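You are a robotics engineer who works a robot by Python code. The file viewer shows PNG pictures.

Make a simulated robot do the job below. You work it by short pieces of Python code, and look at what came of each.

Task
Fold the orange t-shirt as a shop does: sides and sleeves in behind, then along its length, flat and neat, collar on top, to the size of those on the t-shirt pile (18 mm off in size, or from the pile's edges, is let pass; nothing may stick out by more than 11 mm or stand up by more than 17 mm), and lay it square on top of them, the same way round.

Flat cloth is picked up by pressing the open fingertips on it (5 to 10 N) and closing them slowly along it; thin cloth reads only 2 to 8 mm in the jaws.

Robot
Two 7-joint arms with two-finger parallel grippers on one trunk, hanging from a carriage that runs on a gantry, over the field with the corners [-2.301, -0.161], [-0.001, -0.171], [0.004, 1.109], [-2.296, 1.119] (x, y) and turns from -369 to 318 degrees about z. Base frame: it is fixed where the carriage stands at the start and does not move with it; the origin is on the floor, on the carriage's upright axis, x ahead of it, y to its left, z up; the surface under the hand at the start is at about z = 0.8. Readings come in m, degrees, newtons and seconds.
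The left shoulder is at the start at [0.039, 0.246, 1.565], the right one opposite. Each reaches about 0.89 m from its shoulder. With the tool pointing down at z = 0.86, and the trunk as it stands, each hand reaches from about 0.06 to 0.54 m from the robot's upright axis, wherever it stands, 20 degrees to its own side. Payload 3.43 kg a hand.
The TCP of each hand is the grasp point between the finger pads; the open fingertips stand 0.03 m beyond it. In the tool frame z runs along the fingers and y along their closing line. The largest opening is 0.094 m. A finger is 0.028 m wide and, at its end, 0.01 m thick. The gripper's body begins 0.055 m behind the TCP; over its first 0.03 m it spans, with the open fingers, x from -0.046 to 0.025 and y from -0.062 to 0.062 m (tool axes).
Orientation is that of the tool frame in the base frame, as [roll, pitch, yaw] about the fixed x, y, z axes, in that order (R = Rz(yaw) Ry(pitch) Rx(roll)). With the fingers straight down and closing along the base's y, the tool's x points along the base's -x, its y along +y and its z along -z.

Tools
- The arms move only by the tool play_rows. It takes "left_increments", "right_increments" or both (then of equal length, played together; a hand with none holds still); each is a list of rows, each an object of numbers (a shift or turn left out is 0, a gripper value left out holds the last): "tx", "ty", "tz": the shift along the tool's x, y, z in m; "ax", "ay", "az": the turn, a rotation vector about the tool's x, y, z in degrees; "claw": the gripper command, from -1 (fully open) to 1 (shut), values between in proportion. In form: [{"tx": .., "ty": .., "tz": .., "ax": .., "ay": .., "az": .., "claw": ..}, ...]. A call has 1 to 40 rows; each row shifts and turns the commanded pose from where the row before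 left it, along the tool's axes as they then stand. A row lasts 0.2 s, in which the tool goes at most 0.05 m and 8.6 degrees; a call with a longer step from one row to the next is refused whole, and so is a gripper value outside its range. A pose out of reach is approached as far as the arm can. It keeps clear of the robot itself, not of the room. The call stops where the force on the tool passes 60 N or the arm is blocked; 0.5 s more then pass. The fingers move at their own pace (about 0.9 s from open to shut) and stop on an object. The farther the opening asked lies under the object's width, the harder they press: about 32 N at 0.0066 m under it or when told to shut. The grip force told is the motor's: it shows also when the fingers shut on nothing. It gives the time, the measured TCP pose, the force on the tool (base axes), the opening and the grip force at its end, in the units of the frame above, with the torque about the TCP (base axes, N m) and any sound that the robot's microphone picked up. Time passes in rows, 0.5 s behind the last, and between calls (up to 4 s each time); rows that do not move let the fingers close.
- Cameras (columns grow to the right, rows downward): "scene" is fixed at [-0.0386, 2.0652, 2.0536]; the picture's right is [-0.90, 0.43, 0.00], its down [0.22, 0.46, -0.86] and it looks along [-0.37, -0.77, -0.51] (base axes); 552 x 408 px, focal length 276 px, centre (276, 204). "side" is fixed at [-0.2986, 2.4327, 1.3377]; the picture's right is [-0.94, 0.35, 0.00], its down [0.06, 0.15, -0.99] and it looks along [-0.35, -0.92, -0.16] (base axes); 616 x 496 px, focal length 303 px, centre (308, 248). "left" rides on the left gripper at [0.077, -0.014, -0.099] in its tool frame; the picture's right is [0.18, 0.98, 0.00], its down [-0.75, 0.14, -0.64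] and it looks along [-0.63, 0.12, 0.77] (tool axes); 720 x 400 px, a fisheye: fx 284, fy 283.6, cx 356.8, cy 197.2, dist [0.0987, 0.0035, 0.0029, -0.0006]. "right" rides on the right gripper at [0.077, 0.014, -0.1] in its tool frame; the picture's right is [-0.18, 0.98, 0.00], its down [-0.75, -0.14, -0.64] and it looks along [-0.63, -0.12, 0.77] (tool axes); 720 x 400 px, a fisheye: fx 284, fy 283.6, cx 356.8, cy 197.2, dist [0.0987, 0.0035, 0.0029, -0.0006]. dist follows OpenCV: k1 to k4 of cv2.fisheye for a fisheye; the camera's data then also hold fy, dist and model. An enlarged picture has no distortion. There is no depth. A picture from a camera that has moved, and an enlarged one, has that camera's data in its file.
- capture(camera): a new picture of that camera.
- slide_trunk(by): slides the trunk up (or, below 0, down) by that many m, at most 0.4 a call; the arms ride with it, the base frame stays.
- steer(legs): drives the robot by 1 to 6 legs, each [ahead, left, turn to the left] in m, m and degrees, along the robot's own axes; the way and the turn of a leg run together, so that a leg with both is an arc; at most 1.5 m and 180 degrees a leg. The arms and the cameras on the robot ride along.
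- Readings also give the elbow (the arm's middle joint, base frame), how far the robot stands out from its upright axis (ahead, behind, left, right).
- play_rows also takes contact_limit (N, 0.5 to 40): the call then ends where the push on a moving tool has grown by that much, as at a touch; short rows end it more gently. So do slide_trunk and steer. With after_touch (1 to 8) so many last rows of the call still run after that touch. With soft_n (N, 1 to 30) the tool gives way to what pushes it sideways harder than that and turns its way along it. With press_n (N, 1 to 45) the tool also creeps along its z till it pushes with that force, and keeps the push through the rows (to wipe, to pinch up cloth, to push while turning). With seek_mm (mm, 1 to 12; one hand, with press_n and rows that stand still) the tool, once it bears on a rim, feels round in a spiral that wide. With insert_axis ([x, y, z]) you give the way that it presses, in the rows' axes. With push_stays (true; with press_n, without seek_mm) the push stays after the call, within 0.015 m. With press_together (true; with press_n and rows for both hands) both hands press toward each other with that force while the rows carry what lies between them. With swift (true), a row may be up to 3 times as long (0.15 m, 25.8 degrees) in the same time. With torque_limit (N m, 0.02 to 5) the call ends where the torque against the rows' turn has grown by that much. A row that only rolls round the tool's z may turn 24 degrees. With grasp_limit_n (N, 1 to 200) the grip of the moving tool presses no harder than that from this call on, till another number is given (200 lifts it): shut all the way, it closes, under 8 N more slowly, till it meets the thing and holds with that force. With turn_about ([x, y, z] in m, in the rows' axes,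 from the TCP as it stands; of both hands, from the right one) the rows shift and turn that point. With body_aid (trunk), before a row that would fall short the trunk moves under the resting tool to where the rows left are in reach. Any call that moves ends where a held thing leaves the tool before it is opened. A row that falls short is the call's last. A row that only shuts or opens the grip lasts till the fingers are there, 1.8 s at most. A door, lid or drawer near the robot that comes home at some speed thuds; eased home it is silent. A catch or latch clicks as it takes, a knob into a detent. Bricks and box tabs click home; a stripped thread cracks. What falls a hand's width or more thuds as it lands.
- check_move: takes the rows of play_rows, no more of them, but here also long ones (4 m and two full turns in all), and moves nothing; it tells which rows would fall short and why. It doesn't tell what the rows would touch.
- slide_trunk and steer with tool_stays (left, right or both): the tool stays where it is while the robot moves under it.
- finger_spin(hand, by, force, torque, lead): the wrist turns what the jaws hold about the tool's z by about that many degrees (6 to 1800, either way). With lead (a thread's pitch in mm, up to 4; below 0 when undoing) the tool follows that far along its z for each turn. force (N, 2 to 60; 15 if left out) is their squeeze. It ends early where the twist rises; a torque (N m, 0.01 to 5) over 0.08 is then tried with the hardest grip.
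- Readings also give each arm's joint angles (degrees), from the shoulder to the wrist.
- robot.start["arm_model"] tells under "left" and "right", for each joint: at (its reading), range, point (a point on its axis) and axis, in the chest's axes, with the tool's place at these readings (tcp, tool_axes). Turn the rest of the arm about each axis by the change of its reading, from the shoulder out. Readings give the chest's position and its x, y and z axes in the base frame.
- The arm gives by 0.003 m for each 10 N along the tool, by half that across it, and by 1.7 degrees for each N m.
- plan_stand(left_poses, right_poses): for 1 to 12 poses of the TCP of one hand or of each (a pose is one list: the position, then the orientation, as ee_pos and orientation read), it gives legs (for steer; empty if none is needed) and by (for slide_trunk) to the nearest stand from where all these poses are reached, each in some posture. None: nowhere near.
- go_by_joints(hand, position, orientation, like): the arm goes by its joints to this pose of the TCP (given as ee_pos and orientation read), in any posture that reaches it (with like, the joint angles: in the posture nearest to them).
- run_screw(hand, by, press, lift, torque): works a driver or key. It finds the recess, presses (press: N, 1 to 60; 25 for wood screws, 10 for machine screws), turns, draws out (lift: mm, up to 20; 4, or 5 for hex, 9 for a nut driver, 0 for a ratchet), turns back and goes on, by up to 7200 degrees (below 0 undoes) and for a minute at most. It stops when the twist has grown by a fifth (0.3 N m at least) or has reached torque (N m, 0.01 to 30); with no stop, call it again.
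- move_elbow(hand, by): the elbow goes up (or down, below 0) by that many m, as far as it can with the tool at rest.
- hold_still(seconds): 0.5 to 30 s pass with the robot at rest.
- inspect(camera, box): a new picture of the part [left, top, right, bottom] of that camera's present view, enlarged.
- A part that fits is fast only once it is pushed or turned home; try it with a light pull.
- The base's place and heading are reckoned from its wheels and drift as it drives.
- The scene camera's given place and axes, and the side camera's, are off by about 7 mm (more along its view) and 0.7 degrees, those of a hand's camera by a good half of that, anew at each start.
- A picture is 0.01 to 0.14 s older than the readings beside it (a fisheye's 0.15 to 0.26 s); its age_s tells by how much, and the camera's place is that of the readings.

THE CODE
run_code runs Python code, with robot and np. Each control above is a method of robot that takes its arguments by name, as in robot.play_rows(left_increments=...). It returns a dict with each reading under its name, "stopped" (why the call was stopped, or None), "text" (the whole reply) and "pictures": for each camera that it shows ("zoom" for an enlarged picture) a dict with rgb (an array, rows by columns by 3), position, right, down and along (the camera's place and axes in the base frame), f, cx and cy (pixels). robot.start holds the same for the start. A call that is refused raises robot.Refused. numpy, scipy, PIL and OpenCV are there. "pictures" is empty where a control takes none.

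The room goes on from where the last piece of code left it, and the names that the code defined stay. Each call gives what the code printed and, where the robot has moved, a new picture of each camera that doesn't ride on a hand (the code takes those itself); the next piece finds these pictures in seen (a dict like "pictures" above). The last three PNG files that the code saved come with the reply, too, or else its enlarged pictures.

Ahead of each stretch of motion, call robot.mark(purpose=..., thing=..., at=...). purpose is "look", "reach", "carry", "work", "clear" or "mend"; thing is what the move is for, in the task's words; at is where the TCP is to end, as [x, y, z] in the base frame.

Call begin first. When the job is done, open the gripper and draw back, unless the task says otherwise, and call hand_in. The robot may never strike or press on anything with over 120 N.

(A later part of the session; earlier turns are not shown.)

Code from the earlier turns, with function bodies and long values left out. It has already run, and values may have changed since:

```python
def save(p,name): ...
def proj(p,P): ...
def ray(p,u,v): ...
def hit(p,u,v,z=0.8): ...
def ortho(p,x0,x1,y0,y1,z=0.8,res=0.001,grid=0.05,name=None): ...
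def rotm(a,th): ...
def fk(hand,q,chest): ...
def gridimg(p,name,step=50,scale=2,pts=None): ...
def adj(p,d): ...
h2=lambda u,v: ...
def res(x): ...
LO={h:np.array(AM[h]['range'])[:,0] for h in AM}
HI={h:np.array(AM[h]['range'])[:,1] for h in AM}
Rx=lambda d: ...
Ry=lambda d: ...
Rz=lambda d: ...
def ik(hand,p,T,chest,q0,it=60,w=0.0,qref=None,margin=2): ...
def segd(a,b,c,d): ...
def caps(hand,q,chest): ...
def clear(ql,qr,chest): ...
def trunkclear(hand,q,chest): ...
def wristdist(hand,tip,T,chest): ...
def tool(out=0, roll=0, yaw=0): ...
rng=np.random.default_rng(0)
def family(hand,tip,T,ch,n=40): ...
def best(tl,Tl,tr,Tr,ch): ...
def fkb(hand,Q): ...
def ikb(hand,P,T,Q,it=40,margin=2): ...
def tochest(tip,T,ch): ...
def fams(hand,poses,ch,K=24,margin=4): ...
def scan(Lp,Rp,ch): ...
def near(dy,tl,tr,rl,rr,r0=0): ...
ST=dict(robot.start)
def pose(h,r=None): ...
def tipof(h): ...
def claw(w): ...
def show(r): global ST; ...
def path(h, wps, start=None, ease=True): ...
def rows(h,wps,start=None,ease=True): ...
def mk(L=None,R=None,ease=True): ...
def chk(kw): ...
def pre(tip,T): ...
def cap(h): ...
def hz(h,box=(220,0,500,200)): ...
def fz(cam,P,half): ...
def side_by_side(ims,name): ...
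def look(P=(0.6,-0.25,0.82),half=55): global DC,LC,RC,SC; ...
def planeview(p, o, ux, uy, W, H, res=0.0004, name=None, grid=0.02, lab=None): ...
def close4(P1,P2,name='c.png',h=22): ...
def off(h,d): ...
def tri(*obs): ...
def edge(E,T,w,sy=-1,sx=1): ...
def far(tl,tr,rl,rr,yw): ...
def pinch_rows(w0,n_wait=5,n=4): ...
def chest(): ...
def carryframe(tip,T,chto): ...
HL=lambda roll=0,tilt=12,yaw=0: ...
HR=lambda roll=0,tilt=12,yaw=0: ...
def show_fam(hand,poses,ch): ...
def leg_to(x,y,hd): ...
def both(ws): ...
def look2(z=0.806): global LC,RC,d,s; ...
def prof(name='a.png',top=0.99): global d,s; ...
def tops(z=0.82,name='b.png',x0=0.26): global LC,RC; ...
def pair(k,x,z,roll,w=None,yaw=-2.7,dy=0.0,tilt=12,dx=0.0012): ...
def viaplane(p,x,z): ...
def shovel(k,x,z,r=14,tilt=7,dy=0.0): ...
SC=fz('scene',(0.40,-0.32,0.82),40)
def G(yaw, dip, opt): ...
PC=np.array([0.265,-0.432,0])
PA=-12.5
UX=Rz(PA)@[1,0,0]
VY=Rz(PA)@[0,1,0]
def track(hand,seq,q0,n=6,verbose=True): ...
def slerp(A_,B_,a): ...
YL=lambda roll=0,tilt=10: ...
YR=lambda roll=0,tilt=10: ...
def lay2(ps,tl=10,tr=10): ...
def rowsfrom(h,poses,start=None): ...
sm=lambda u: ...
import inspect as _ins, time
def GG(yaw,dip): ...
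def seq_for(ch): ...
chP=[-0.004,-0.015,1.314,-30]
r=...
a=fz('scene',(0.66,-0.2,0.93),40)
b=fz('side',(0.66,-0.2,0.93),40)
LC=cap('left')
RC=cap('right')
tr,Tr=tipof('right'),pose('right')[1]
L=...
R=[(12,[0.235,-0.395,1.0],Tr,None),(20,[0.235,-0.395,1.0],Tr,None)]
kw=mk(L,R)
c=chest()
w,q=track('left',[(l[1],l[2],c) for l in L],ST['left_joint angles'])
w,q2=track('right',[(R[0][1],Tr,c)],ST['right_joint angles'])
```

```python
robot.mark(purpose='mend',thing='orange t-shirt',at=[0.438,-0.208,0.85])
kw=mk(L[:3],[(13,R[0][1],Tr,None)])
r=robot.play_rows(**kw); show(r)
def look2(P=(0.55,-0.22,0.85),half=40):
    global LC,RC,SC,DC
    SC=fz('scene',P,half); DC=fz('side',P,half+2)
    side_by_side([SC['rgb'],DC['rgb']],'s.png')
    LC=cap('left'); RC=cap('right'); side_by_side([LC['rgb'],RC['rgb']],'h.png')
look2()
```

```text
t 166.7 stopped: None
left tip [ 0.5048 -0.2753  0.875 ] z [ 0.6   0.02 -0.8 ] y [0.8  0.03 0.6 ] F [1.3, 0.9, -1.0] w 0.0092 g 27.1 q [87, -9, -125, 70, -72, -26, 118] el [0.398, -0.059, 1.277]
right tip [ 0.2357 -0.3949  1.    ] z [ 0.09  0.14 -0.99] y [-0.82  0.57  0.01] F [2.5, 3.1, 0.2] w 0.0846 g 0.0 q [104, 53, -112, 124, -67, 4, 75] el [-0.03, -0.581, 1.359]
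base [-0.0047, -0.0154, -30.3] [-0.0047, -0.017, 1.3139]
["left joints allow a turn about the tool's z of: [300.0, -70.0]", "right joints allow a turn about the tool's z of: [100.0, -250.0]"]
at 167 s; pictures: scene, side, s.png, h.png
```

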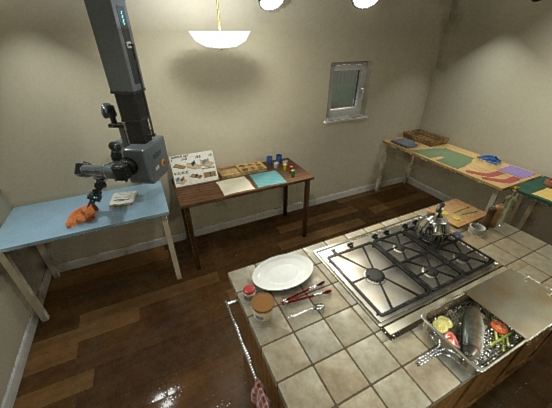

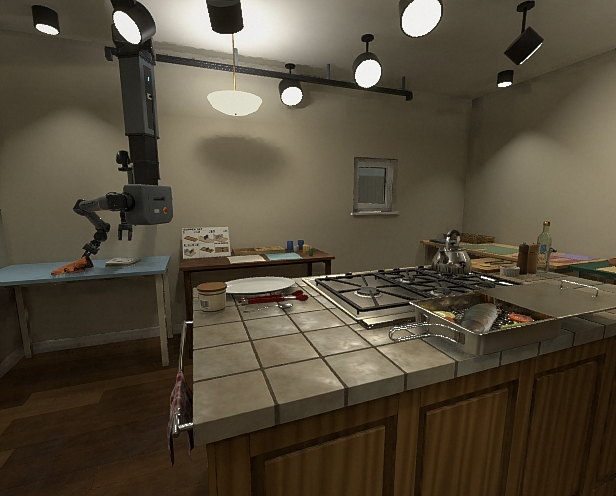

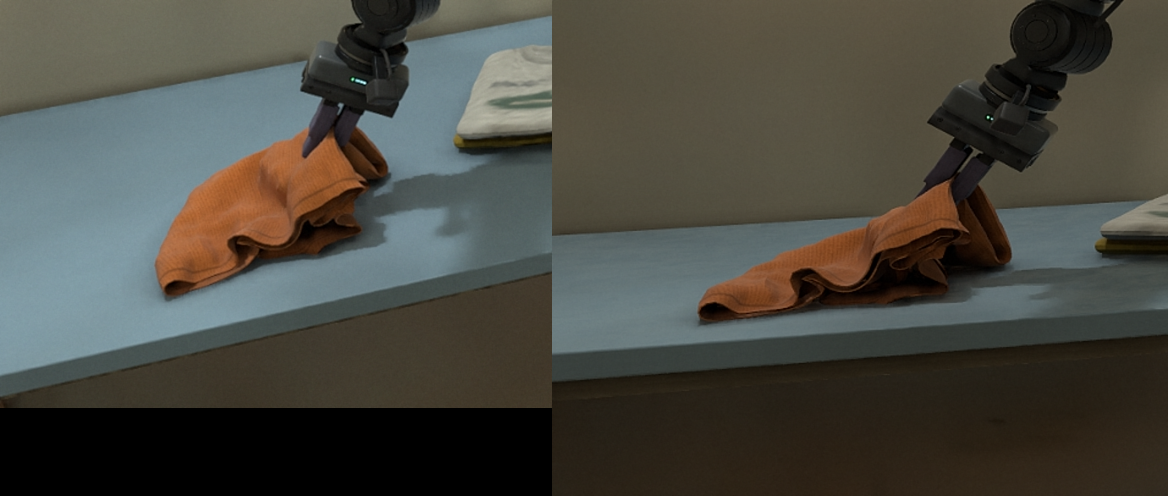

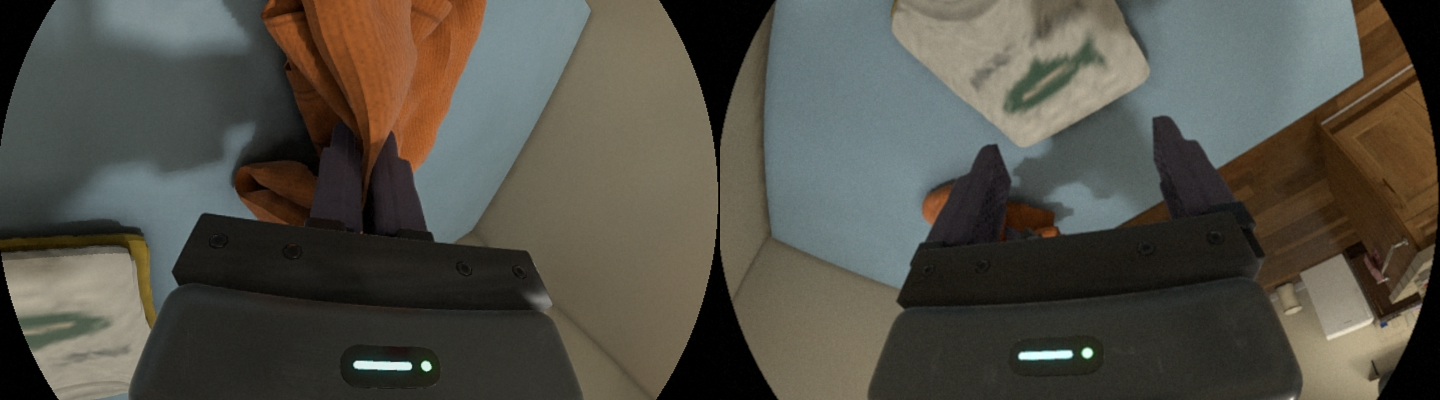

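```python
a=fz('scene',(0.54,-0.2,0.84),19); b=fz('side',(0.54,-0.2,0.84),20)
side_by_side([a['rgb'],b['rgb']],'s.png')
z=hz('left',(200,0,520,180)); save(z,'z.png')
```

```text
at 167 s; pictures: s.png, z.png
```

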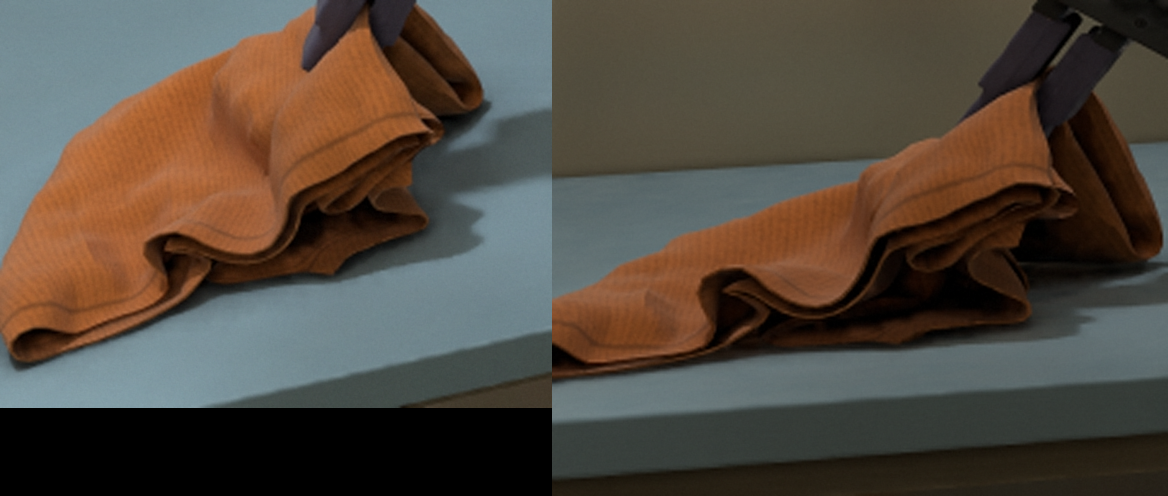

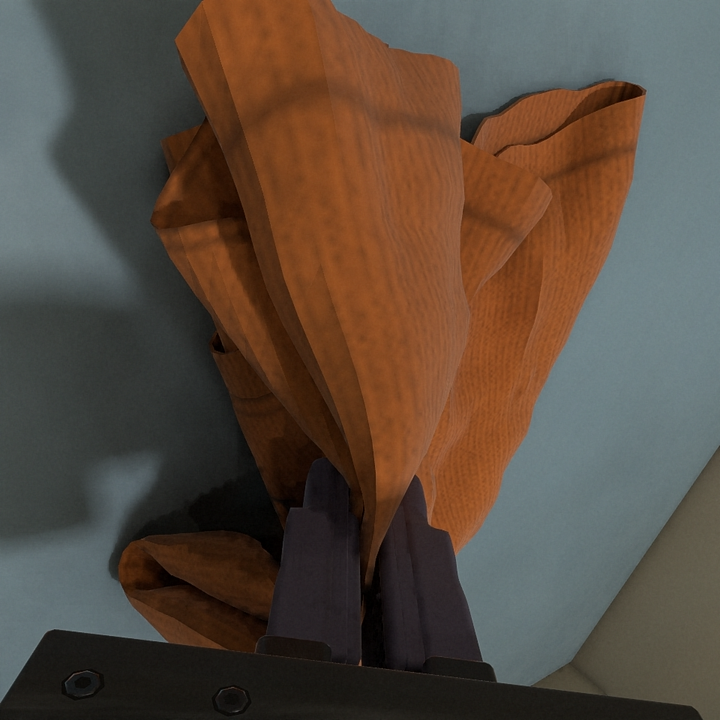

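```python
L=[(5,[0.462,-0.282,0.868],GG(2,52),None),(9,[0.450,-0.255,0.850],GG(2,50),None),(15,[0.447,-0.205,0.828],GG(2,48),None)]
kw=mk(L); c=chest(); w,q=track('left',[(l[1],l[2],c) for l in L],ST['left_joint angles'],verbose=False)
q_=ST['left_joint angles']
for l in L:
    w,q_=track('left',[(l[1],l[2],c)],q_); print(clear(q_,ST['right_joint angles'],c))
res=robot.check_move(**kw); print(res['text'])
if 'every row' in res['text']:
    r=robot.play_rows(**kw); show(r); look2((0.53,-0.2,0.83),30)
```

```text
[ 0.46 -0.28  0.87] err 0.000 [  84  -13 -123   70  -78  -29  123] elbow [ 0.38 -0.07  1.26]
0.039769480540852484
   [ 0.45 -0.26  0.85] err 0.000 [  82  -12 -125   75  -80  -33  129] elbow [ 0.38 -0.07  1.25]
0.04582703041315343
   [ 0.45 -0.2   0.83] err 0.000 [  81   -9 -130   83  -80  -37  137] elbow [ 0.39 -0.06  1.24]
0.07963037630823815
every row is in reach
t 170.5 stopped: None
left tip [ 0.4473 -0.2046  0.8287] z [ 0.67  0.03 -0.74] y [0.74 0.02 0.67] F [-0.8, 0.4, 0.6] w 0.0092 g 26.4 q [82, -10, -131, 83, -80, -35, 138] el [0.391, -0.059, 1.245]
right tip [ 0.2357 -0.395   1.    ] z [ 0.09  0.14 -0.99] y [-0.82  0.57  0.01] F [3.0, 0.4, -0.2] w 0.0846 g 0.0 q [105, 53, -112, 124, -67, 4, 75] el [-0.031, -0.581, 1.359]
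base [-0.0047, -0.0154, -30.3] [-0.0048, -0.017, 1.3134]
["left joints allow a turn about the tool's z of: [310.0, -30.0]"]
at 171 s; pictures: scene, side, s.png, h.png
```

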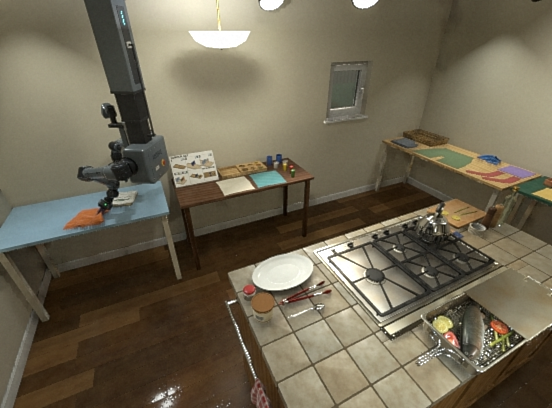

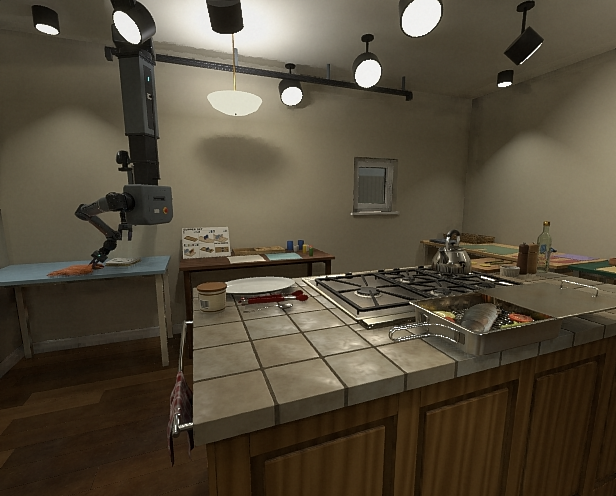

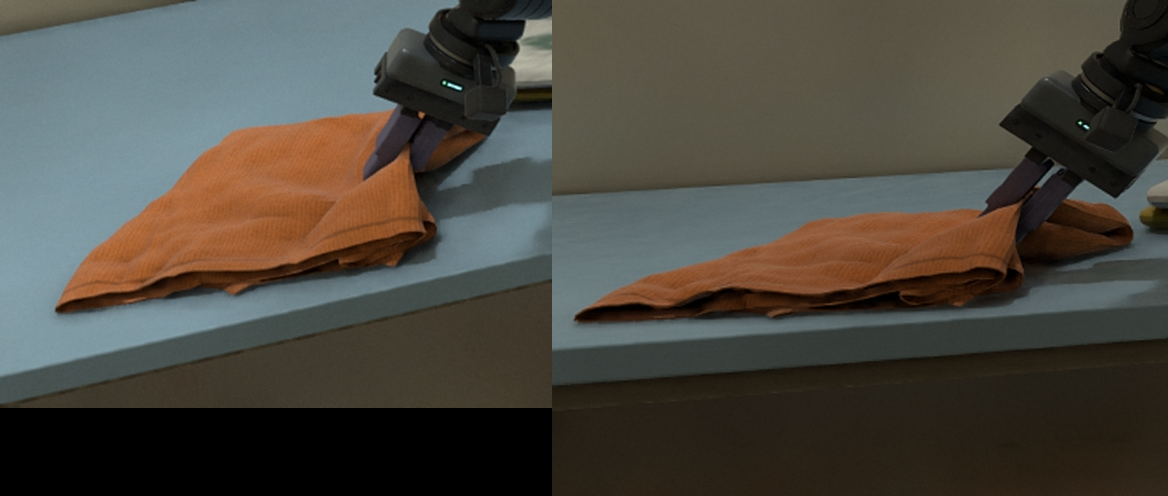

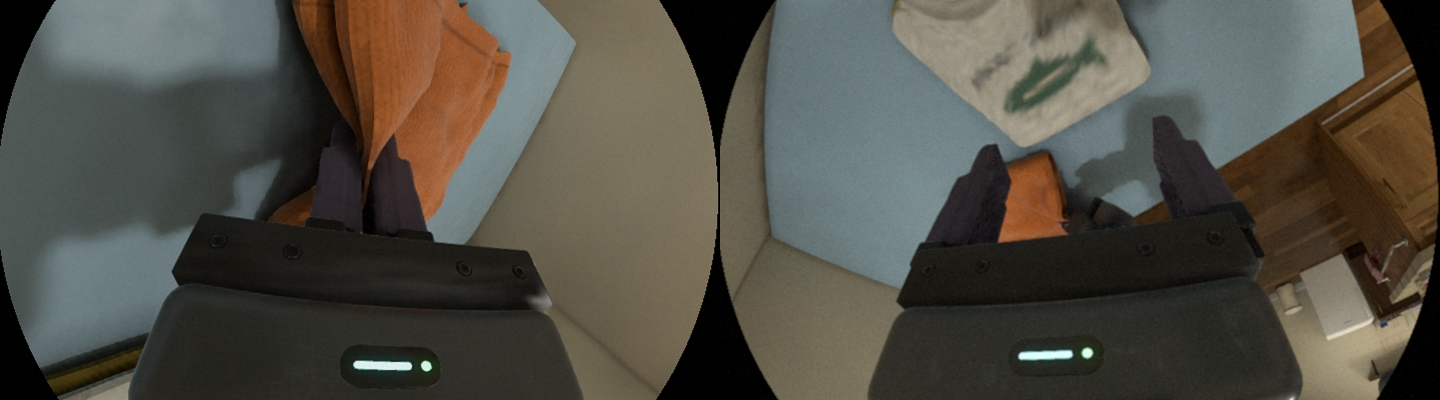

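```python
ortho(SC,0.33,0.78,-0.40,-0.02,z=0.81,res=0.0006,name='o.png')
zr=hz('right',(240,110,420,260)); save(zr,'z.png')
print('hem tip',tri((SC,57,310),(DC,24,321)))
print('neck pt',tri((SC,236,295),(DC,222,316)))
print('neck pt2',tri((SC,392,267),(DC,414,306)))
print('fold far corner',hit(SC,232,131,0.82))
```

```text
hem tip (array([ 0.6914, -0.1574,  0.7985]), [[-0.8, 0.2], [1.1, -0.3]])
neck pt (array([ 0.5586, -0.1137,  0.8008]), [[-0.2, -0.1], [0.2, -0.1]])
neck pt2 (array([ 0.4424, -0.1088,  0.7983]), [[3.2, -1.9], [-4.9, 1.3]])
fold far corner [ 0.57954151 -0.37116157  0.82      ]
at 171 s; pictures: o.png, z.png
```

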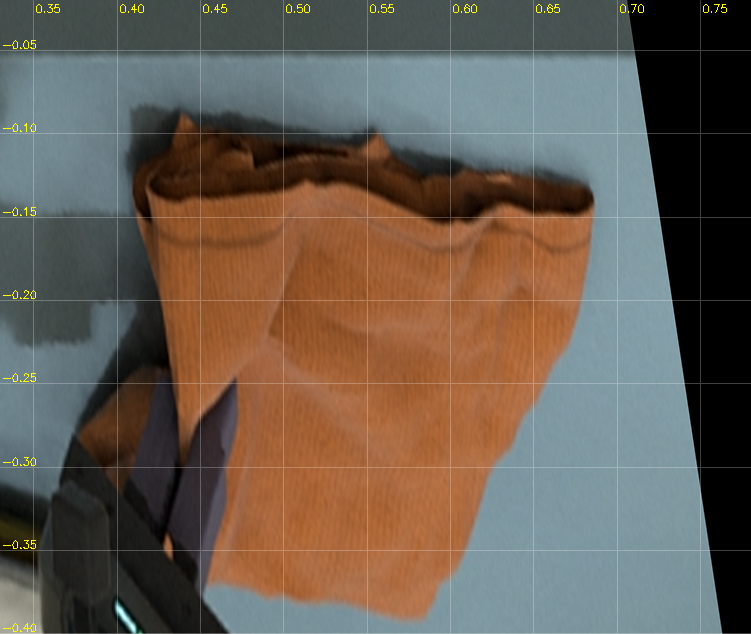

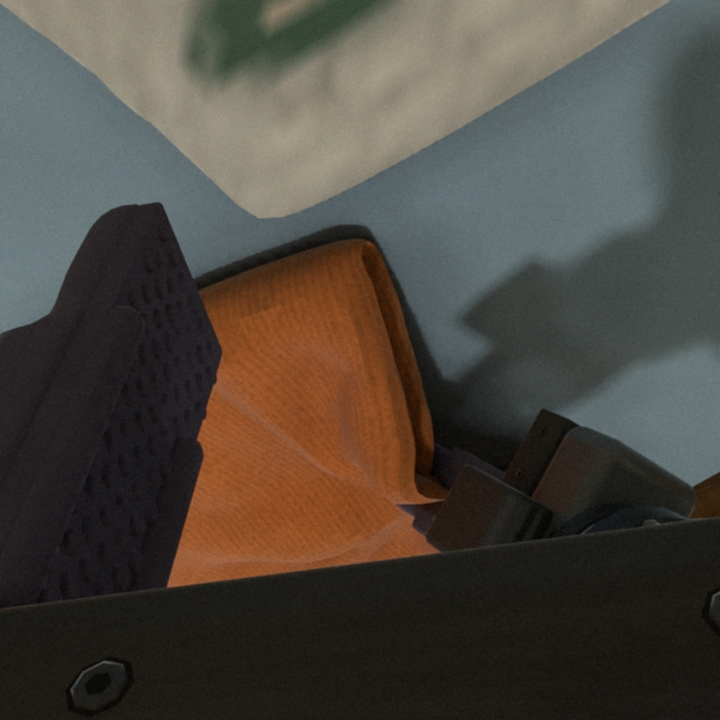

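```python
def fams2(hand,poses,ch,K=24,margin=4):
    PT_=[tochest(p,T,ch) for p,T in poses]
    P=np.repeat(np.array([a for a,b in PT_]),K,0); T=np.repeat(np.array([b for a,b in PT_]),K,0)
    Q0=LO[hand]+(HI[hand]-LO[hand])*rng.uniform(0.15,0.85,(len(P),7))
    Q,err,pts=ikb(hand,P,T,Q0,it=45,margin=margin)
    W=pts@Rz(ch[3]).T+np.array(ch[:3])
    ok=(err<1.5e-3)&(((W[:,3:,2]>0.89)|(W[:,3:,1]>0.03)).all(1))&(Q[:,3]>16)&(W[:,3:,1].min(1)>-0.66)
    return [Q[i*K:(i+1)*K][ok[i*K:(i+1)*K]] for i in range(len(poses))]
def Dposes(x,ro=75,t=10):
    return [([x+0.17,-0.066,0.803],YL(ro,t)@Rz(180)),([x+0.11,-0.066,0.85],YL(ro,t)@Rz(90)),([x+0.03,-0.066,0.84],YL(ro,t)),([x+0.066,-0.066,0.803],YL(ro,t))]
print((YL(75,10)@Rz(90))[:,0],(YL(75,10))[:,0],YL(75,10)[:,2])
t=time.time()
for x in (0.36,0.44,0.50):
  for yb in (0.2,0.3,0.4):
    for hd in (-30,-45,-60):
        ch=[-0.004,yb,1.2,hd]
        A=fams2('left',Dposes(x),ch,K=16); B=fams2('right',[([x-0.066,-0.066,0.803],YR(75,10))],ch,K=16)
        print(x,yb,hd,[len(a) for a in A],len(B[0]))
print(time.time()-t)
```

```text
[ 2.49092613e-16 -2.58819045e-01  9.65925826e-01] [ 0.98480775 -0.16773126 -0.04494346] [-0.17364818 -0.95125124 -0.254887  ]
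0.36 0.2 -30 [6, 8, 11, 13] 0
0.36 0.2 -45 [2, 7, 10, 12] 0
0.36 0.2 -60 [8, 9, 12, 11] 0
0.36 0.3 -30 [10, 11, 10, 13] 0
0.36 0.3 -45 [9, 8, 12, 9] 0
0.36 0.3 -60 [9, 6, 12, 13] 0
0.36 0.4 -30 [0, 13, 11, 11] 3
0.36 0.4 -45 [10, 10, 11, 13] 7
0.36 0.4 -60 [8, 13, 10, 13] 12
0.44 0.2 -30 [11, 11, 8, 12] 0
0.44 0.2 -45 [8, 6, 11, 14] 0
0.44 0.2 -60 [5, 8, 11, 12] 0
0.44 0.3 -30 [1, 11, 9, 10] 0
0.44 0.3 -45 [11, 7, 11, 12] 0
0.44 0.3 -60 [9, 11, 14, 11] 0
0.44 0.4 -30 [0, 9, 12, 10] 4
0.44 0.4 -45 [3, 14, 13, 13] 1
0.44 0.4 -60 [13, 15, 11, 16] 12
0.5 0.2 -30 [2, 10, 10, 12] 0
0.5 0.2 -45 [13, 11, 13, 10] 0
0.5 0.2 -60 [11, 6, 9, 12] 0
0.5 0.3 -30 [0, 13, 14, 13] 0
0.5 0.3 -45 [9, 13, 11, 11] 7
0.5 0.3 -60 [14, 8, 12, 15] 0
0.5 0.4 -30 [0, 0, 9, 0] 7
0.5 0.4 -45 [0, 10, 13, 14] 9
0.5 0.4 -60 [10, 14, 14, 12] 0
1.3153002262115479
at 171 s; pictures: none, as the robot has not moved
```

```python
def marg(h,q): return float(np.min(np.minimum(q-LO[h],HI[h]-q)))
def best(h,poses,ch):
    F=fams2(h,poses,ch,K=24); return [max([marg(h,q) for q in f],default=-1) for f in F],F
for x in (0.40,0.45,0.49):
  for yb in (0.36,0.42,0.48):
    for hd in (-48,-56,-64):
      for zt in (1.12,1.22):
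        ch=[-0.004,yb,zt,hd]
        ml,FL=best('left',Dposes(x)+[([x+0.066,-0.16,1.06],YL(15,10))],ch); mr,FR=best('right',[([x-0.066,-0.066,0.803],YR(75,10)),([x-0.066,-0.16,1.06],YR(15,10))],ch)
        if min(ml[:4]+mr[:1])>8: print(x,yb,hd,zt,np.round(ml).astype(int),np.round(mr).astype(int),'clear',round(max(clear(a,b,ch) for a in FL[3][:4] for b in FR[0][:4]),3))
```

```text
0.4 0.36 -56 1.22 [47 56 50 60 20] [12 17] clear 0.077
0.4 0.36 -64 1.12 [37 41 31 41 16] [9 9] clear 0.077
0.4 0.36 -64 1.22 [51 52 45 54 17] [9 7] clear 0.077
0.4 0.42 -48 1.22 [33 55 55 52 -1] [13 12] clear 0.077
0.4 0.42 -56 1.12 [11 56 48 56 -1] [10 12] clear 0.077
0.4 0.42 -56 1.22 [49 61 59 62 13] [18 10] clear 0.077
0.4 0.42 -64 1.12 [41 49 41 48 -1] [16  4] clear 0.077
0.4 0.42 -64 1.22 [43 60 53 62 13] [12  9] clear 0.077
0.4 0.48 -48 1.12 [37 52 51 49 -1] [13 13] clear 0.077
0.4 0.48 -56 1.12 [44 58 58 60 -1] [18 12] clear 0.077
0.4 0.48 -56 1.22 [26 56 56 53 -1] [22 10] clear 0.077
0.4 0.48 -64 1.12 [36 59 50 59 -1] [21 -1] clear 0.077
0.4 0.48 -64 1.22 [45 54 63 63 -1] [12  5] clear 0.077
0.45 0.36 -48 1.22 [24 55 63 61  8] [12 20] clear 0.077
0.45 0.36 -56 1.12 [34 54 44 52  6] [9 5] clear 0.077
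0.45 0.36 -56 1.22 [48 58 56 67 10] [9 8] clear 0.077
0.45 0.42 -48 1.12 [38 61 60 59 -1] [10 10] clear 0.077
0.45 0.42 -56 1.12 [44 60 53 62 -1] [16  6] clear 0.077
0.45 0.42 -56 1.22 [32 60 65 62 -1] [13 10] clear 0.077
0.45 0.42 -64 1.12 [39 56 47 56  7] [10 -1] clear 0.077
0.45 0.48 -56 1.12 [37 63 63 62 -1] [20  7] clear 0.077
0.45 0.48 -64 1.12 [34 61 57 66 -1] [12 -1] clear 0.077
0.49 0.36 -48 1.12 [41 62 56 67 -1] [ 8 12] clear 0.077
0.49 0.36 -56 1.12 [29 61 49 59 10] [ 9 -1] clear 0.077
0.49 0.42 -48 1.12 [21 58 61 58 -1] [14 11] clear 0.077
0.49 0.42 -56 1.12 [41 64 59 69 -1] [12 -1] clear 0.077
0.49 0.48 -56 1.12 [18 55 64 60 -1] [15 -1] clear 0.077
at 171 s; pictures: none, as the robot has not moved
```

```python
c=chest()
for dip,xe in ((48,0.385),(55,0.385),(55,0.40),(60,0.385)):
    L=[(7,[0.442,-0.140,0.829],GG(8,(48+dip)/2),None),(14,[xe,-0.122,0.826],GG(8,dip),None)]
    q_=ST['left_joint angles']; print(dip,xe)
    T=GG(8,dip)
    for l in L+[(0,np.array(L[-1][1])-0.055*T[:,2],T)]:
        w,q_=track('left',[(l[1],l[2],c)],q_); 
    print(robot.check_move(**mk(L))['text'])
```

```text
48 0.385
   [ 0.44 -0.14  0.83] err 0.000 [  84   -8 -137   94  -82  -32  153] elbow [ 0.4  -0.05  1.26]
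   [ 0.38 -0.12  0.83] err 0.000 [  85  -18 -142  100  -83  -27  168] elbow [ 0.36 -0.09  1.26]
   [ 0.35 -0.13  0.87] err 0.032 [  92  -19 -137  107  -82  -21  168] elbow [ 0.36 -0.1   1.3 ]
every row is in reach
55 0.385
   [ 0.44 -0.14  0.83] err 0.000 [  85   -4 -133   95  -80  -33  149] elbow [ 0.42 -0.03  1.26]
   [ 0.38 -0.12  0.83] err 0.000 [  86   -9 -135  103  -80  -30  159] elbow [ 0.4  -0.05  1.27]
   [ 0.35 -0.13  0.87] err 0.000 [  94  -15 -134  111  -81  -22  168] elbow [ 0.38 -0.08  1.31]
every row is in reach
55 0.4
   [ 0.44 -0.14  0.83] err 0.000 [  85   -4 -133   95  -80  -33  149] elbow [ 0.42 -0.03  1.26]
   [ 0.4  -0.12  0.83] err 0.000 [  86   -6 -135  102  -79  -31  156] elbow [ 0.41 -0.04  1.27]
   [ 0.37 -0.13  0.87] err 0.000 [  94  -13 -134  110  -81  -23  166] elbow [ 0.39 -0.07  1.31]
every row is in reach
60 0.385
   [ 0.44 -0.14  0.83] err 0.000 [  85   -2 -132   96  -78  -33  146] elbow [ 0.43 -0.02  1.26]
   [ 0.38 -0.12  0.83] err 0.000 [  86   -3 -132  105  -77  -30  153] elbow [ 0.42 -0.03  1.27]
   [ 0.36 -0.13  0.87] err 0.000 [  94   -8 -131  113  -78  -22  162] elbow [ 0.4  -0.05  1.32]
every row is in reach
at 171 s; pictures: scene, side
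```

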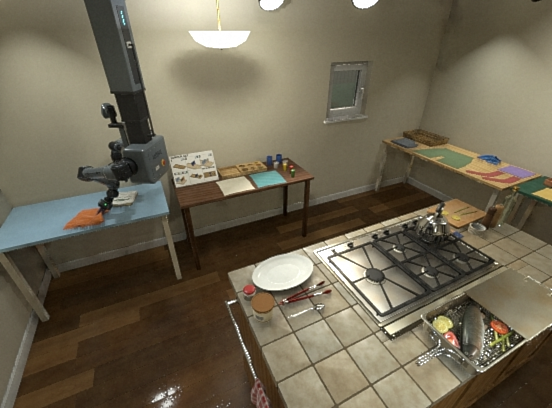

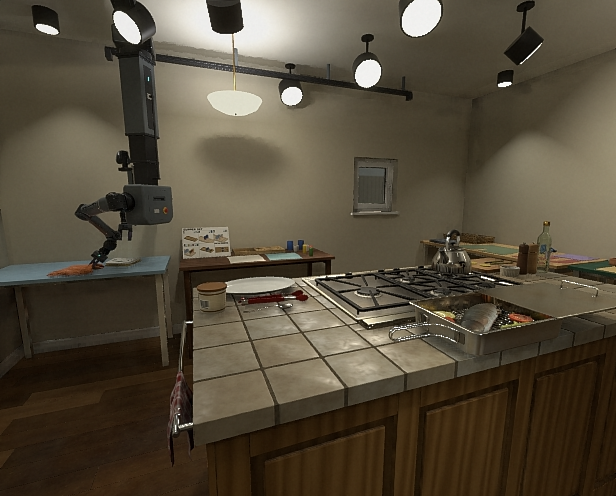

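```python
def PT(u,v,z): return np.array([PC[0],PC[1],0])+u*np.array([UX[0],UX[1],0])+v*np.array([VY[0],VY[1],0])+[0,0,z]
print(PC,UX,VY,PA)
x=0.45
for S,SP in (([-0.004,0.42,1.2,-54],[-0.004,-0.08,1.314,-65]),([-0.004,0.42,1.2,-54],[-0.004,-0.02,1.314,-70])):
    c=chest(); qL=np.array([86,-9,-135,103,-80,-30,159.]); qR=np.array(ST['right_joint angles'])
    sL=[([0.36,-0.12,0.92],GG(8,60),c),([0.45,-0.05,0.98],YL(0,10),c),([0.55,0.1,0.98],YL(0,10)@Rz(90),[0,0.2,1.3,-42]),([x+0.17,0.02,0.9],YL(40,10)@Rz(170),S)]
    sL+=[(p,T,S) for p,T in Dposes(x)]
    sL+=[([x+0.066,-0.10,0.90],YL(55,10),S),([x+0.066,-0.14,1.0],YL(30,10),[0,0.33,1.25,-56]),([x+0.03,-0.2,1.08],YL(5,10),[0,0.2,1.314,-60])]
    sL+=[(PT(0.066,v,z),Rz(PA)@YL(ro,10),SP) for v,z,ro in ((0.11,1.08,0),(0.04,0.96,-12),(-0.08,0.85,-28))]
    sR=[([0.1,0.0,1.0],YR(0,10),[0,0.3,1.3,-48]),([x-0.066,0.02,0.9],YR(45,10),S)]+[([x-0.066,-0.066,0.803],YR(75,10),S)]
    sR+=[([x-0.066,-0.10,0.90],YR(55,10),S),([x-0.066,-0.14,1.0],YR(30,10),[0,0.33,1.25,-56]),([x-0.102,-0.2,1.08],YR(5,10),[0,0.2,1.314,-60])]
    sR+=[(PT(-0.066,v,z),Rz(PA)@YR(ro,10),SP) for v,z,ro in ((0.11,1.08,0),(0.04,0.96,-12),(-0.08,0.85,-28))]
    print('L'); w,ql=track('left',sL,qL,n=8); print('R'); w,qr=track('right',sR,qR,n=8); print(clear(ql,qr,SP))
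```

```text
[ 0.265 -0.432  0.   ] [ 0.97629601 -0.21643961  0.        ] [0.21643961 0.97629601 0.        ] -12.5
L
   [ 0.36 -0.12  0.92] err 0.000 [ 103   -8 -129  120  -77  -16  165] elbow [ 0.4  -0.05  1.37]
   [ 0.45 -0.05  0.98] err 0.000 [ 117   36 -134  114  -54   19   13] elbow [0.48 0.2  1.42]
   [0.55 0.1  0.98] err 0.000 [ 118   42 -138   99  -58   26  -85] elbow [0.52 0.35 1.4 ]
   [0.62 0.02 0.9 ] err 0.000 [ 102   45 -129   75  -20   26 -163] elbow [0.55 0.46 1.24]
   [ 0.62 -0.07  0.8 ] err 0.000 [  63   27 -116   32   35   32 -167] elbow [0.48 0.39 1.04]
   [ 0.56 -0.07  0.85] err 0.000 [  64   42  -96   67   11   19 -102] elbow [0.53 0.45 1.08]
   [ 0.48 -0.07  0.84] err 0.000 [ 46  41 -71  80  -3   8 -30] elbow [0.5  0.48 1.02]
   [ 0.52 -0.07  0.8 ] err 0.000 [ 46  38 -72  68  -2  17 -31] elbow [0.49 0.47 1.01]
   [ 0.52 -0.1   0.9 ] err 0.000 [ 67  37 -73  73 -34   2 -17] elbow [0.52 0.42 1.09]
   [ 0.52 -0.14  1.  ] err 0.000 [ 84  36 -77  71 -67   3  -3] elbow [0.53 0.29 1.23]
   [ 0.48 -0.2   1.08] err 0.000 [ 104   33 -104   74  -80   22   12] elbow [0.52 0.12 1.38]
   [ 0.35 -0.34  1.08] err 0.000 [ 118   51 -113  123  -74   22   34] elbow [ 0.55 -0.1   1.41]
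   [ 0.34 -0.41  0.96] err 0.000 [ 104   27 -124   96  -67   24   30] elbow [ 0.48 -0.24  1.37]
   [ 0.31 -0.52  0.85] err 0.056 [  83  -12 -145   35  -72   53   12] elbow [ 0.29 -0.34  1.25]
R
   [0.1 0.  1. ] err 0.041 [  99   38 -103  140  -74   -6  143] elbow [-0.1  -0.23  1.34]
   [0.38 0.02 0.9 ] err 0.035 [ 105  -19 -121   80  -77  -19  131] elbow [0.11 0.07 1.26]
   [ 0.38 -0.07  0.8 ] err 0.000 [  63  -13 -105   51  -53  -90   79] elbow [0.07 0.08 1.05]
   [ 0.38 -0.1   0.9 ] err 0.000 [ 61  -2 -65  69 -67 -93  63] elbow [0.03 0.02 1.05]
   [ 0.38 -0.14  1.  ] err 0.000 [  45  -18  -25   76  -58 -109   26] elbow [0.05 0.02 1.04]
   [ 0.35 -0.2   1.08] err 0.046 [  37  -20  -35   86   14 -112  -33] elbow [ 0.02 -0.07  1.08]
   [ 0.22 -0.31  1.08] err 0.131 [  12   -6  -57  123   13 -112   -4] elbow [-0.12 -0.27  0.99]
   [ 0.21 -0.38  0.96] err 0.040 [   3  -13  -36  112   12 -113  -26] elbow [-0.11 -0.22  0.99]
   [ 0.18 -0.5   0.85] err 0.000 [  16  -20   -6   81   27 -113  -63] elbow [-0.05 -0.28  1.02]
0.06587019010165268
L
   [ 0.36 -0.12  0.92] err 0.000 [ 103   -8 -129  120  -77  -16  165] elbow [ 0.4  -0.05  1.37]
   [ 0.45 -0.05  0.98] err 0.000 [ 117   36 -134  114  -54   19   13] elbow [0.48 0.2  1.42]
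   [0.55 0.1  0.98] err 0.000 [ 118   42 -138   99  -58   26  -85] elbow [0.52 0.35 1.4 ]
   [0.62 0.02 0.9 ] err 0.000 [ 102   45 -129   75  -20   26 -163] elbow [0.55 0.46 1.24]
   [ 0.62 -0.07  0.8 ] err 0.000 [  63   27 -116   32   35   32 -167] elbow [0.48 0.39 1.04]
   [ 0.56 -0.07  0.85] err 0.000 [  64   42  -96   67   11   19 -102] elbow [0.53 0.45 1.08]
   [ 0.48 -0.07  0.84] err 0.000 [ 46  41 -71  80  -3   8 -30] elbow [0.5  0.48 1.02]
   [ 0.52 -0.07  0.8 ] err 0.000 [ 46  38 -72  68  -2  17 -31] elbow [0.49 0.47 1.01]
   [ 0.52 -0.1   0.9 ] err 0.000 [ 67  37 -73  73 -34   2 -17] elbow [0.52 0.42 1.09]
   [ 0.52 -0.14  1.  ] err 0.000 [ 84  36 -77  71 -67   3  -3] elbow [0.53 0.29 1.23]
   [ 0.48 -0.2   1.08] err 0.000 [ 104   33 -104   74  -80   22   12] elbow [0.52 0.12 1.38]
   [ 0.35 -0.34  1.08] err 0.000 [ 117   50 -114  116  -74   23   33] elbow [ 0.54 -0.1   1.41]
   [ 0.34 -0.41  0.96] err 0.000 [ 104   25 -125   87  -68   28   27] elbow [ 0.46 -0.23  1.37]
   [ 0.31 -0.52  0.85] err 0.095 [  83   -7 -140   31  -74   49   10] elbow [ 0.29 -0.3   1.25]
R
   [0.1 0.  1. ] err 0.041 [  99   38 -103  140  -74   -6  143] elbow [-0.1  -0.23  1.34]
   [0.38 0.02 0.9 ] err 0.035 [ 105  -19 -121   80  -77  -19  131] elbow [0.11 0.07 1.26]
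   [ 0.38 -0.07  0.8 ] err 0.000 [  63  -13 -105   51  -53  -90   79] elbow [0.07 0.08 1.05]
   [ 0.38 -0.1   0.9 ] err 0.000 [ 61  -2 -65  69 -67 -93  63] elbow [0.03 0.02 1.05]
   [ 0.38 -0.14  1.  ] err 0.000 [  45  -18  -25   76  -58 -109   26] elbow [0.05 0.02 1.04]
   [ 0.35 -0.2   1.08] err 0.046 [  37  -20  -35   86   14 -112  -33] elbow [ 0.02 -0.07  1.08]
   [ 0.22 -0.31  1.08] err 0.118 [  11  -17  -45  114   -4 -113   -8] elbow [-0.08 -0.18  1.01]
   [ 0.21 -0.38  0.96] err 0.036 [  11  -18  -31  101   12 -113  -33] elbow [-0.08 -0.18  1.01]
   [ 0.18 -0.5   0.85] err 0.000 [  34  -21   -7   55   52 -109  -88] elbow [-0.04 -0.29  1.07]
0.058568985219616565
at 171 s; pictures: none, as the robot has not moved
```

```python
def up(h,poses,ch,K=12):
    PT_=[tochest(p,T,ch) for p,T in poses]
    P=np.repeat(np.array([a for a,b in PT_]),K,0); T=np.repeat(np.array([b for a,b in PT_]),K,0)
    Q0=np.array([90,20,-110,80,-50,0,0.])+rng.uniform(-1,1,(len(P),7))*[25,30,25,30,25,60,120]
    Q,err,pts=ikb(h,P,T,Q0,it=40,margin=2)
    W=pts@Rz(ch[3]).T+np.array(ch[:3])
    m=np.minimum(Q-LO[h],HI[h]-Q).min(1)
    ok=(err<1.5e-3)&(Q[:,2]<-80)&(Q[:,0]>50)&(Q[:,3]>16)&(W[:,3:,1].min(1)>-0.655)
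    m=np.where(ok,m,-1).reshape(len(poses),K); return m.max(1),[Q[i*K+m[i].argmax()] for i in range(len(poses))]
t=time.time(); res=[]
for x in (0.30,0.37,0.44):
  for tl,tr in ((10,10),(0,20)):
   for ro in (62,):
    for yb in (0.3,0.38,0.46):
     for hd in (-45,-55,-65,-75):
      for zt in (1.24,1.314):
        ch=[-0.004,yb,zt,hd]
        mr,_=up('right',[([x-0.066,-0.066,0.803],YR(ro,tr)),([x-0.066,-0.07,0.92],YR(40,tr)),([x-0.066,-0.06,1.06],YR(12,tr))],ch)
        if mr.min()<3: continue
        ml,_=up('left',Dposes(x,ro+5,tl)+[([x+0.066,-0.07,0.92],YL(40,tl)),([x+0.066,-0.06,1.06],YL(12,tl))],ch)
        res.append((min(mr.min(),ml.min()),x,tl,tr,yb,hd,zt,mr.round(),ml.round()))
print(time.time()-t)
for x in (0.30,0.37,0.44):
    for r_ in sorted([r for r in res if r[1]==x],key=lambda r:-r[0])[:6]: print(r_[1:])
```

```text
5.898061037063599
(0.3, 10, 10, 0.46, -55, 1.24, array([23., 14., 14.]), array([17., 58., 54., 53., 46., 25.]))
(0.3, 0, 20, 0.38, -55, 1.24, array([20., 15., 19.]), array([13., 45., 41., 41., 39., 24.]))
(0.3, 10, 10, 0.46, -55, 1.314, array([32., 15., 19.]), array([11., 51., 44., 45., 48., 27.]))
(0.3, 0, 20, 0.46, -55, 1.24, array([28., 23., 26.]), array([11., 57., 52., 51., 44., 23.]))
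(0.3, 10, 10, 0.46, -65, 1.24, array([31., 10., 25.]), array([ 9., 55., 50., 55., 41., 24.]))
(0.3, 10, 10, 0.46, -65, 1.314, array([28., 21., 18.]), array([ 8., 45., 47., 27., 49., 27.]))
(0.37, 10, 10, 0.46, -55, 1.24, array([30., 18., 23.]), array([16., 58., 57., 54., 47., 21.]))
(0.37, 10, 10, 0.46, -65, 1.314, array([16., 19., 14.]), array([15., 46., 51., 44., 52., 19.]))
(0.37, 0, 20, 0.46, -55, 1.314, array([33., 27., 17.]), array([12., 42., 50., 42., 49., 21.]))
(0.37, 10, 10, 0.38, -45, 1.24, array([12., 13., 14.]), array([23., 56., 56., 54., 46., 25.]))
(0.37, 0, 20, 0.3, -45, 1.314, array([16., 11., 16.]), array([14., 50., 14., 40., 46., 26.]))
(0.37, 0, 20, 0.38, -45, 1.24, array([19., 16., 20.]), array([11., 57., 50., 52., 44., 21.]))
(0.44, 0, 20, 0.46, -55, 1.24, array([28., 23., 21.]), array([14., 32., 53., 55., 46., 15.]))
(0.44, 0, 20, 0.38, -55, 1.314, array([18., 21., 17.]), array([11., 51., 50., 45., 51., 19.]))
(0.44, 10, 10, 0.38, -45, 1.24, array([17., 10., 23.]), array([14., 48., 56., 52., 43., 19.]))
(0.44, 0, 20, 0.38, -45, 1.24, array([25., 12., 11.]), array([10., 50., 57., 54., 46., 17.]))
(0.44, 0, 20, 0.46, -65, 1.24, array([16., 19., 16.]), array([10., 41., 46., 58., 45., 18.]))
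(0.44, 0, 20, 0.3, -45, 1.314, array([23., 11., 21.]), array([ 9., 44., 48., 33., 51., 21.]))
at 171 s; pictures: none, as the robot has not moved
```

```python
res=[]
for tl,tr in ((10,10),(0,20)):
  for xb in (-0.004,-0.06):
    for yb in (-0.16,-0.12,-0.08):
     for hd in (-45,-55,-65):
      for zt in (1.24,1.314):
        ch=[xb,yb,zt,hd]; P_=((0.10,1.07,8),(0.04,0.96,-12),(-0.08,0.85,-26),(-0.11,0.92,-20))
        mr,qr=up('right',[(PT(-0.066,v,z),Rz(PA)@YR(ro,tr)) for v,z,ro in P_],ch)
        ml,ql=up('left',[(PT(0.066,v,z),Rz(PA)@YL(ro,tl)) for v,z,ro in P_],ch)
        res.append((min(mr[:3].min(),ml[:3].min()),tl,tr,xb,yb,hd,zt,mr.round(),ml.round(),fk('right',qr[2],ch)[2][3].round(2)))
for r_ in sorted(res,key=lambda r:-r[0])[:14]: print(r_[1:])
```

```text
(10, 10, -0.004, -0.12, -65, 1.24, array([ 7., 20., 35., 30.]), array([10., 13.,  6.,  9.]), array([-0.16, -0.6 ,  1.23]))
(0, 20, -0.06, -0.12, -65, 1.24, array([ 8., 26., 37., 30.]), array([10., 13.,  5.,  7.]), array([-0.21, -0.59,  1.21]))
(0, 20, -0.06, -0.16, -65, 1.24, array([ 4., 22., 39., 34.]), array([ 5.,  8.,  9., 11.]), array([-0.21, -0.63,  1.19]))
(0, 20, -0.004, -0.16, -55, 1.24, array([ 4., 11., 27., -1.]), array([ 7., 20.,  5.,  8.]), array([-0.22, -0.65,  1.13]))
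(0, 20, -0.06, -0.16, -55, 1.24, array([ 4., 13., 27., -1.]), array([13., 16.,  4.,  8.]), array([-0.22, -0.65,  1.12]))
(10, 10, -0.004, -0.16, -65, 1.24, array([ 3., 17., 28., 34.]), array([ 4., 17., 11., 10.]), array([-0.17, -0.63,  1.19]))
(10, 10, -0.06, -0.16, -65, 1.24, array([ 3., 21., 30., 33.]), array([ 8., 12.,  8., 11.]), array([-0.17, -0.62,  1.2 ]))
(0, 20, -0.004, -0.12, -65, 1.24, array([ 3., 20., 32., 33.]), array([ 6., 15.,  7.,  9.]), array([-0.22, -0.59,  1.16]))
(0, 20, -0.06, -0.16, -65, 1.314, array([ 2., 25., 40., 33.]), array([ 4., 15.,  9., 12.]), array([-0.21, -0.62,  1.2 ]))
(0, 20, -0.004, -0.12, -65, 1.314, array([ 2., 24., 35., 38.]), array([ 5., 16.,  5.,  9.]), array([-0.21, -0.58,  1.19]))
(10, 10, -0.004, -0.16, -45, 1.24, array([ 8., -1., -1., -1.]), array([20., 21., -1., -1.]), array([-0.16, -0.69,  1.16]))
(10, 10, -0.004, -0.16, -45, 1.314, array([ 7., -1., -1., -1.]), array([20., 21., -1., -1.]), array([-0.08, -0.26,  1.  ]))
(10, 10, -0.004, -0.16, -55, 1.24, array([ 4., 13., -1., -1.]), array([12., 20.,  5.,  8.]), array([-0.16, -0.67,  1.21]))
(10, 10, -0.004, -0.16, -55, 1.314, array([ 2., 19., 30., -1.]), array([11., 20., -1.,  7.]), array([-0.16, -0.65,  1.2 ]))
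at 171 s; pictures: none, as the robot has not moved
```

```python
L=[(8,[0.440,-0.140,0.829],GG(9,51),None),(15,[0.385,-0.124,0.826],GG(8,54),None)]
kw=mk(L); res=robot.check_move(**kw); print(res['text'])
robot.mark(purpose='mend',thing='orange t-shirt',at=[0.368,-0.126,0.85])
if 'every row' in res['text']:
    r=robot.play_rows(**kw); show(r); look2((0.47,-0.13,0.82),30)
    ortho(SC,0.28,0.70,-0.36,0.04,z=0.81,res=0.0006,name='o.png')
```

```text
every row is in reach
t 173.9 stopped: None
left tip [ 0.3852 -0.1244  0.8253] z [ 0.58  0.08 -0.81] y [0.8  0.12 0.59] F [0.0, 1.9, -0.8] w 0.0092 g 27.2 q [84, -9, -135, 102, -82, -31, 160] el [0.399, -0.054, 1.26]
right tip [ 0.2358 -0.3951  1.    ] z [ 0.09  0.14 -0.99] y [-0.82  0.57  0.01] F [0.8, 1.2, -2.4] w 0.0846 g 0.0 q [104, 53, -112, 124, -67, 4, 75] el [-0.03, -0.581, 1.359]
base [-0.0047, -0.0154, -30.3] [-0.0049, -0.017, 1.3143]
["left joints allow a turn about the tool's z of: [330.0, -10.0]"]
at 174 s; pictures: scene, side, s.png, h.png, o.png
```

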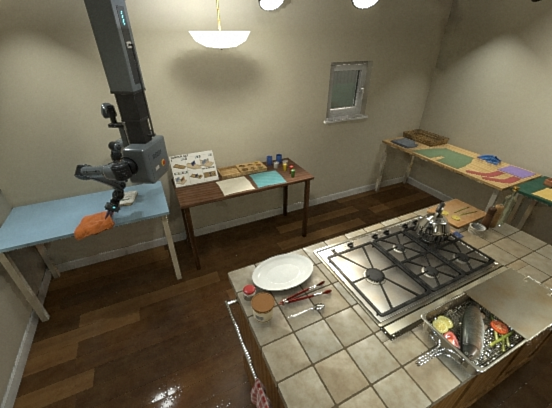

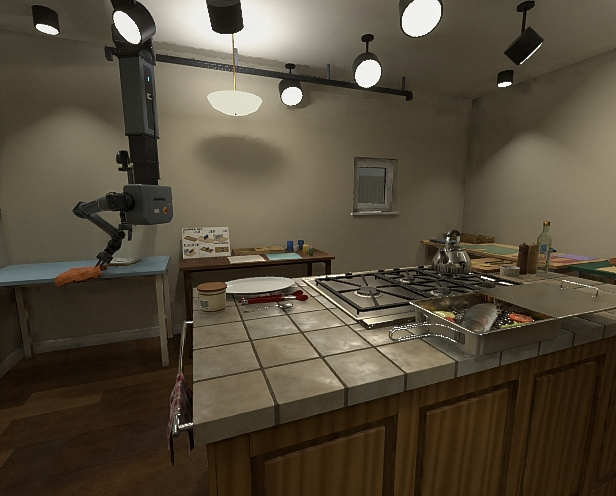

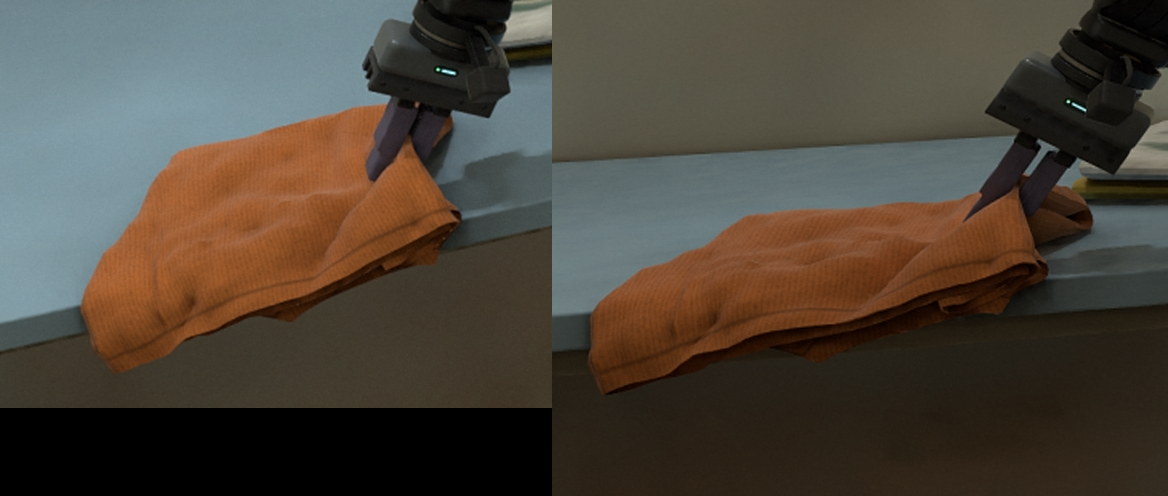

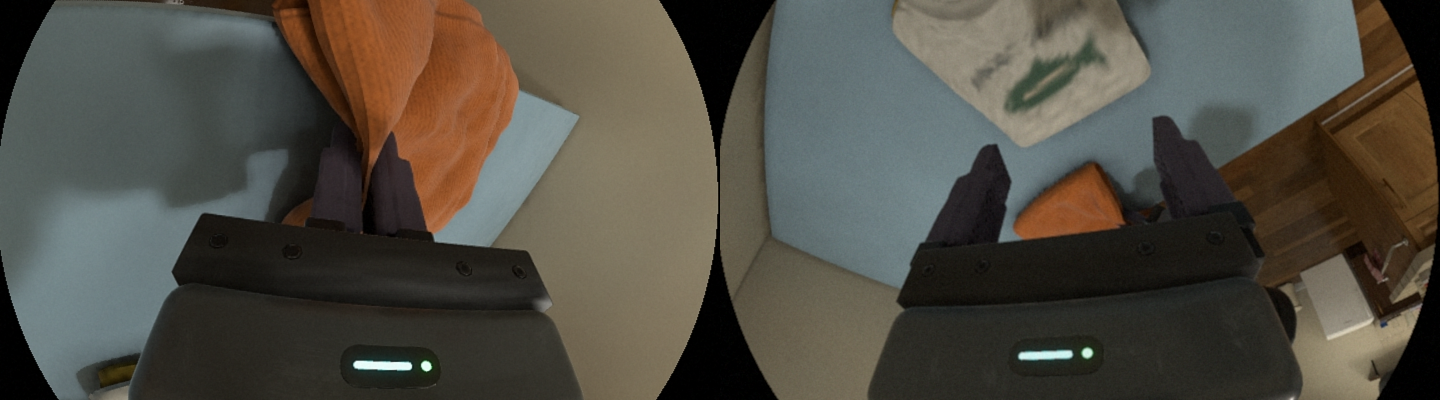

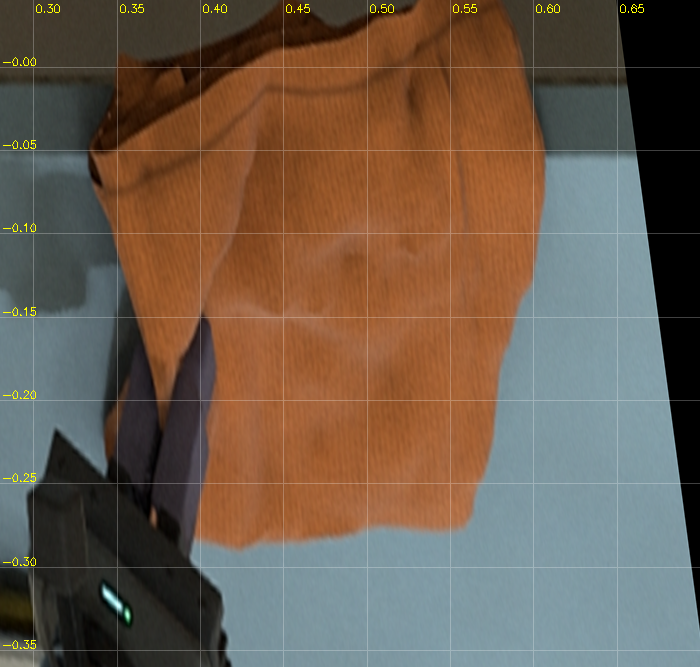

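```python
print('flap corner',tri((SC,122,372),(DC,55,394)))
print('neck +x',tri((SC,292,322),(DC,265,360)))
print('neck -x',tri((SC,434,265),(DC,450,317)))
print('hem -x corner',tri((SC,460,211),(DC,483,263)))
print('fold +x corner',hit(SC,175,154,0.82), tri((SC,175,154),(DC,195,217)))
print('fold corners from right cam',hit(RC,1094-720,162,0.815),hit(RC,1014-720,228,0.815))
a=fz('scene',(0.53,-0.04,0.79),17); b=fz('side',(0.53,-0.04,0.79),18)
side_by_side([a['rgb'],b['rgb']],'s.png')
```

```text
flap corner (array([ 0.5999, -0.0452,  0.7435]), [[-1.8, 0.8], [2.6, -0.7]])
neck +x (array([ 0.473 , -0.0384,  0.7576]), [[-1.0, 0.3], [1.3, -0.4]])
neck -x (array([ 0.3613, -0.0453,  0.7768]), [[0.9, -0.7], [-1.4, 0.4]])
hem -x corner (array([ 0.3352, -0.0571,  0.8143]), [[-4.0, 2.0], [5.9, -1.8]])
fold +x corner [ 0.55597059 -0.25280907  0.82      ] (array([ 0.5567, -0.2259,  0.8316]), [[-9.2, 4.6], [13.5, -3.6]])
fold corners from right cam [ 0.33987819 -0.24955666  0.815     ] [ 0.55468624 -0.23841946  0.815     ]
at 174 s; pictures: s.png
```

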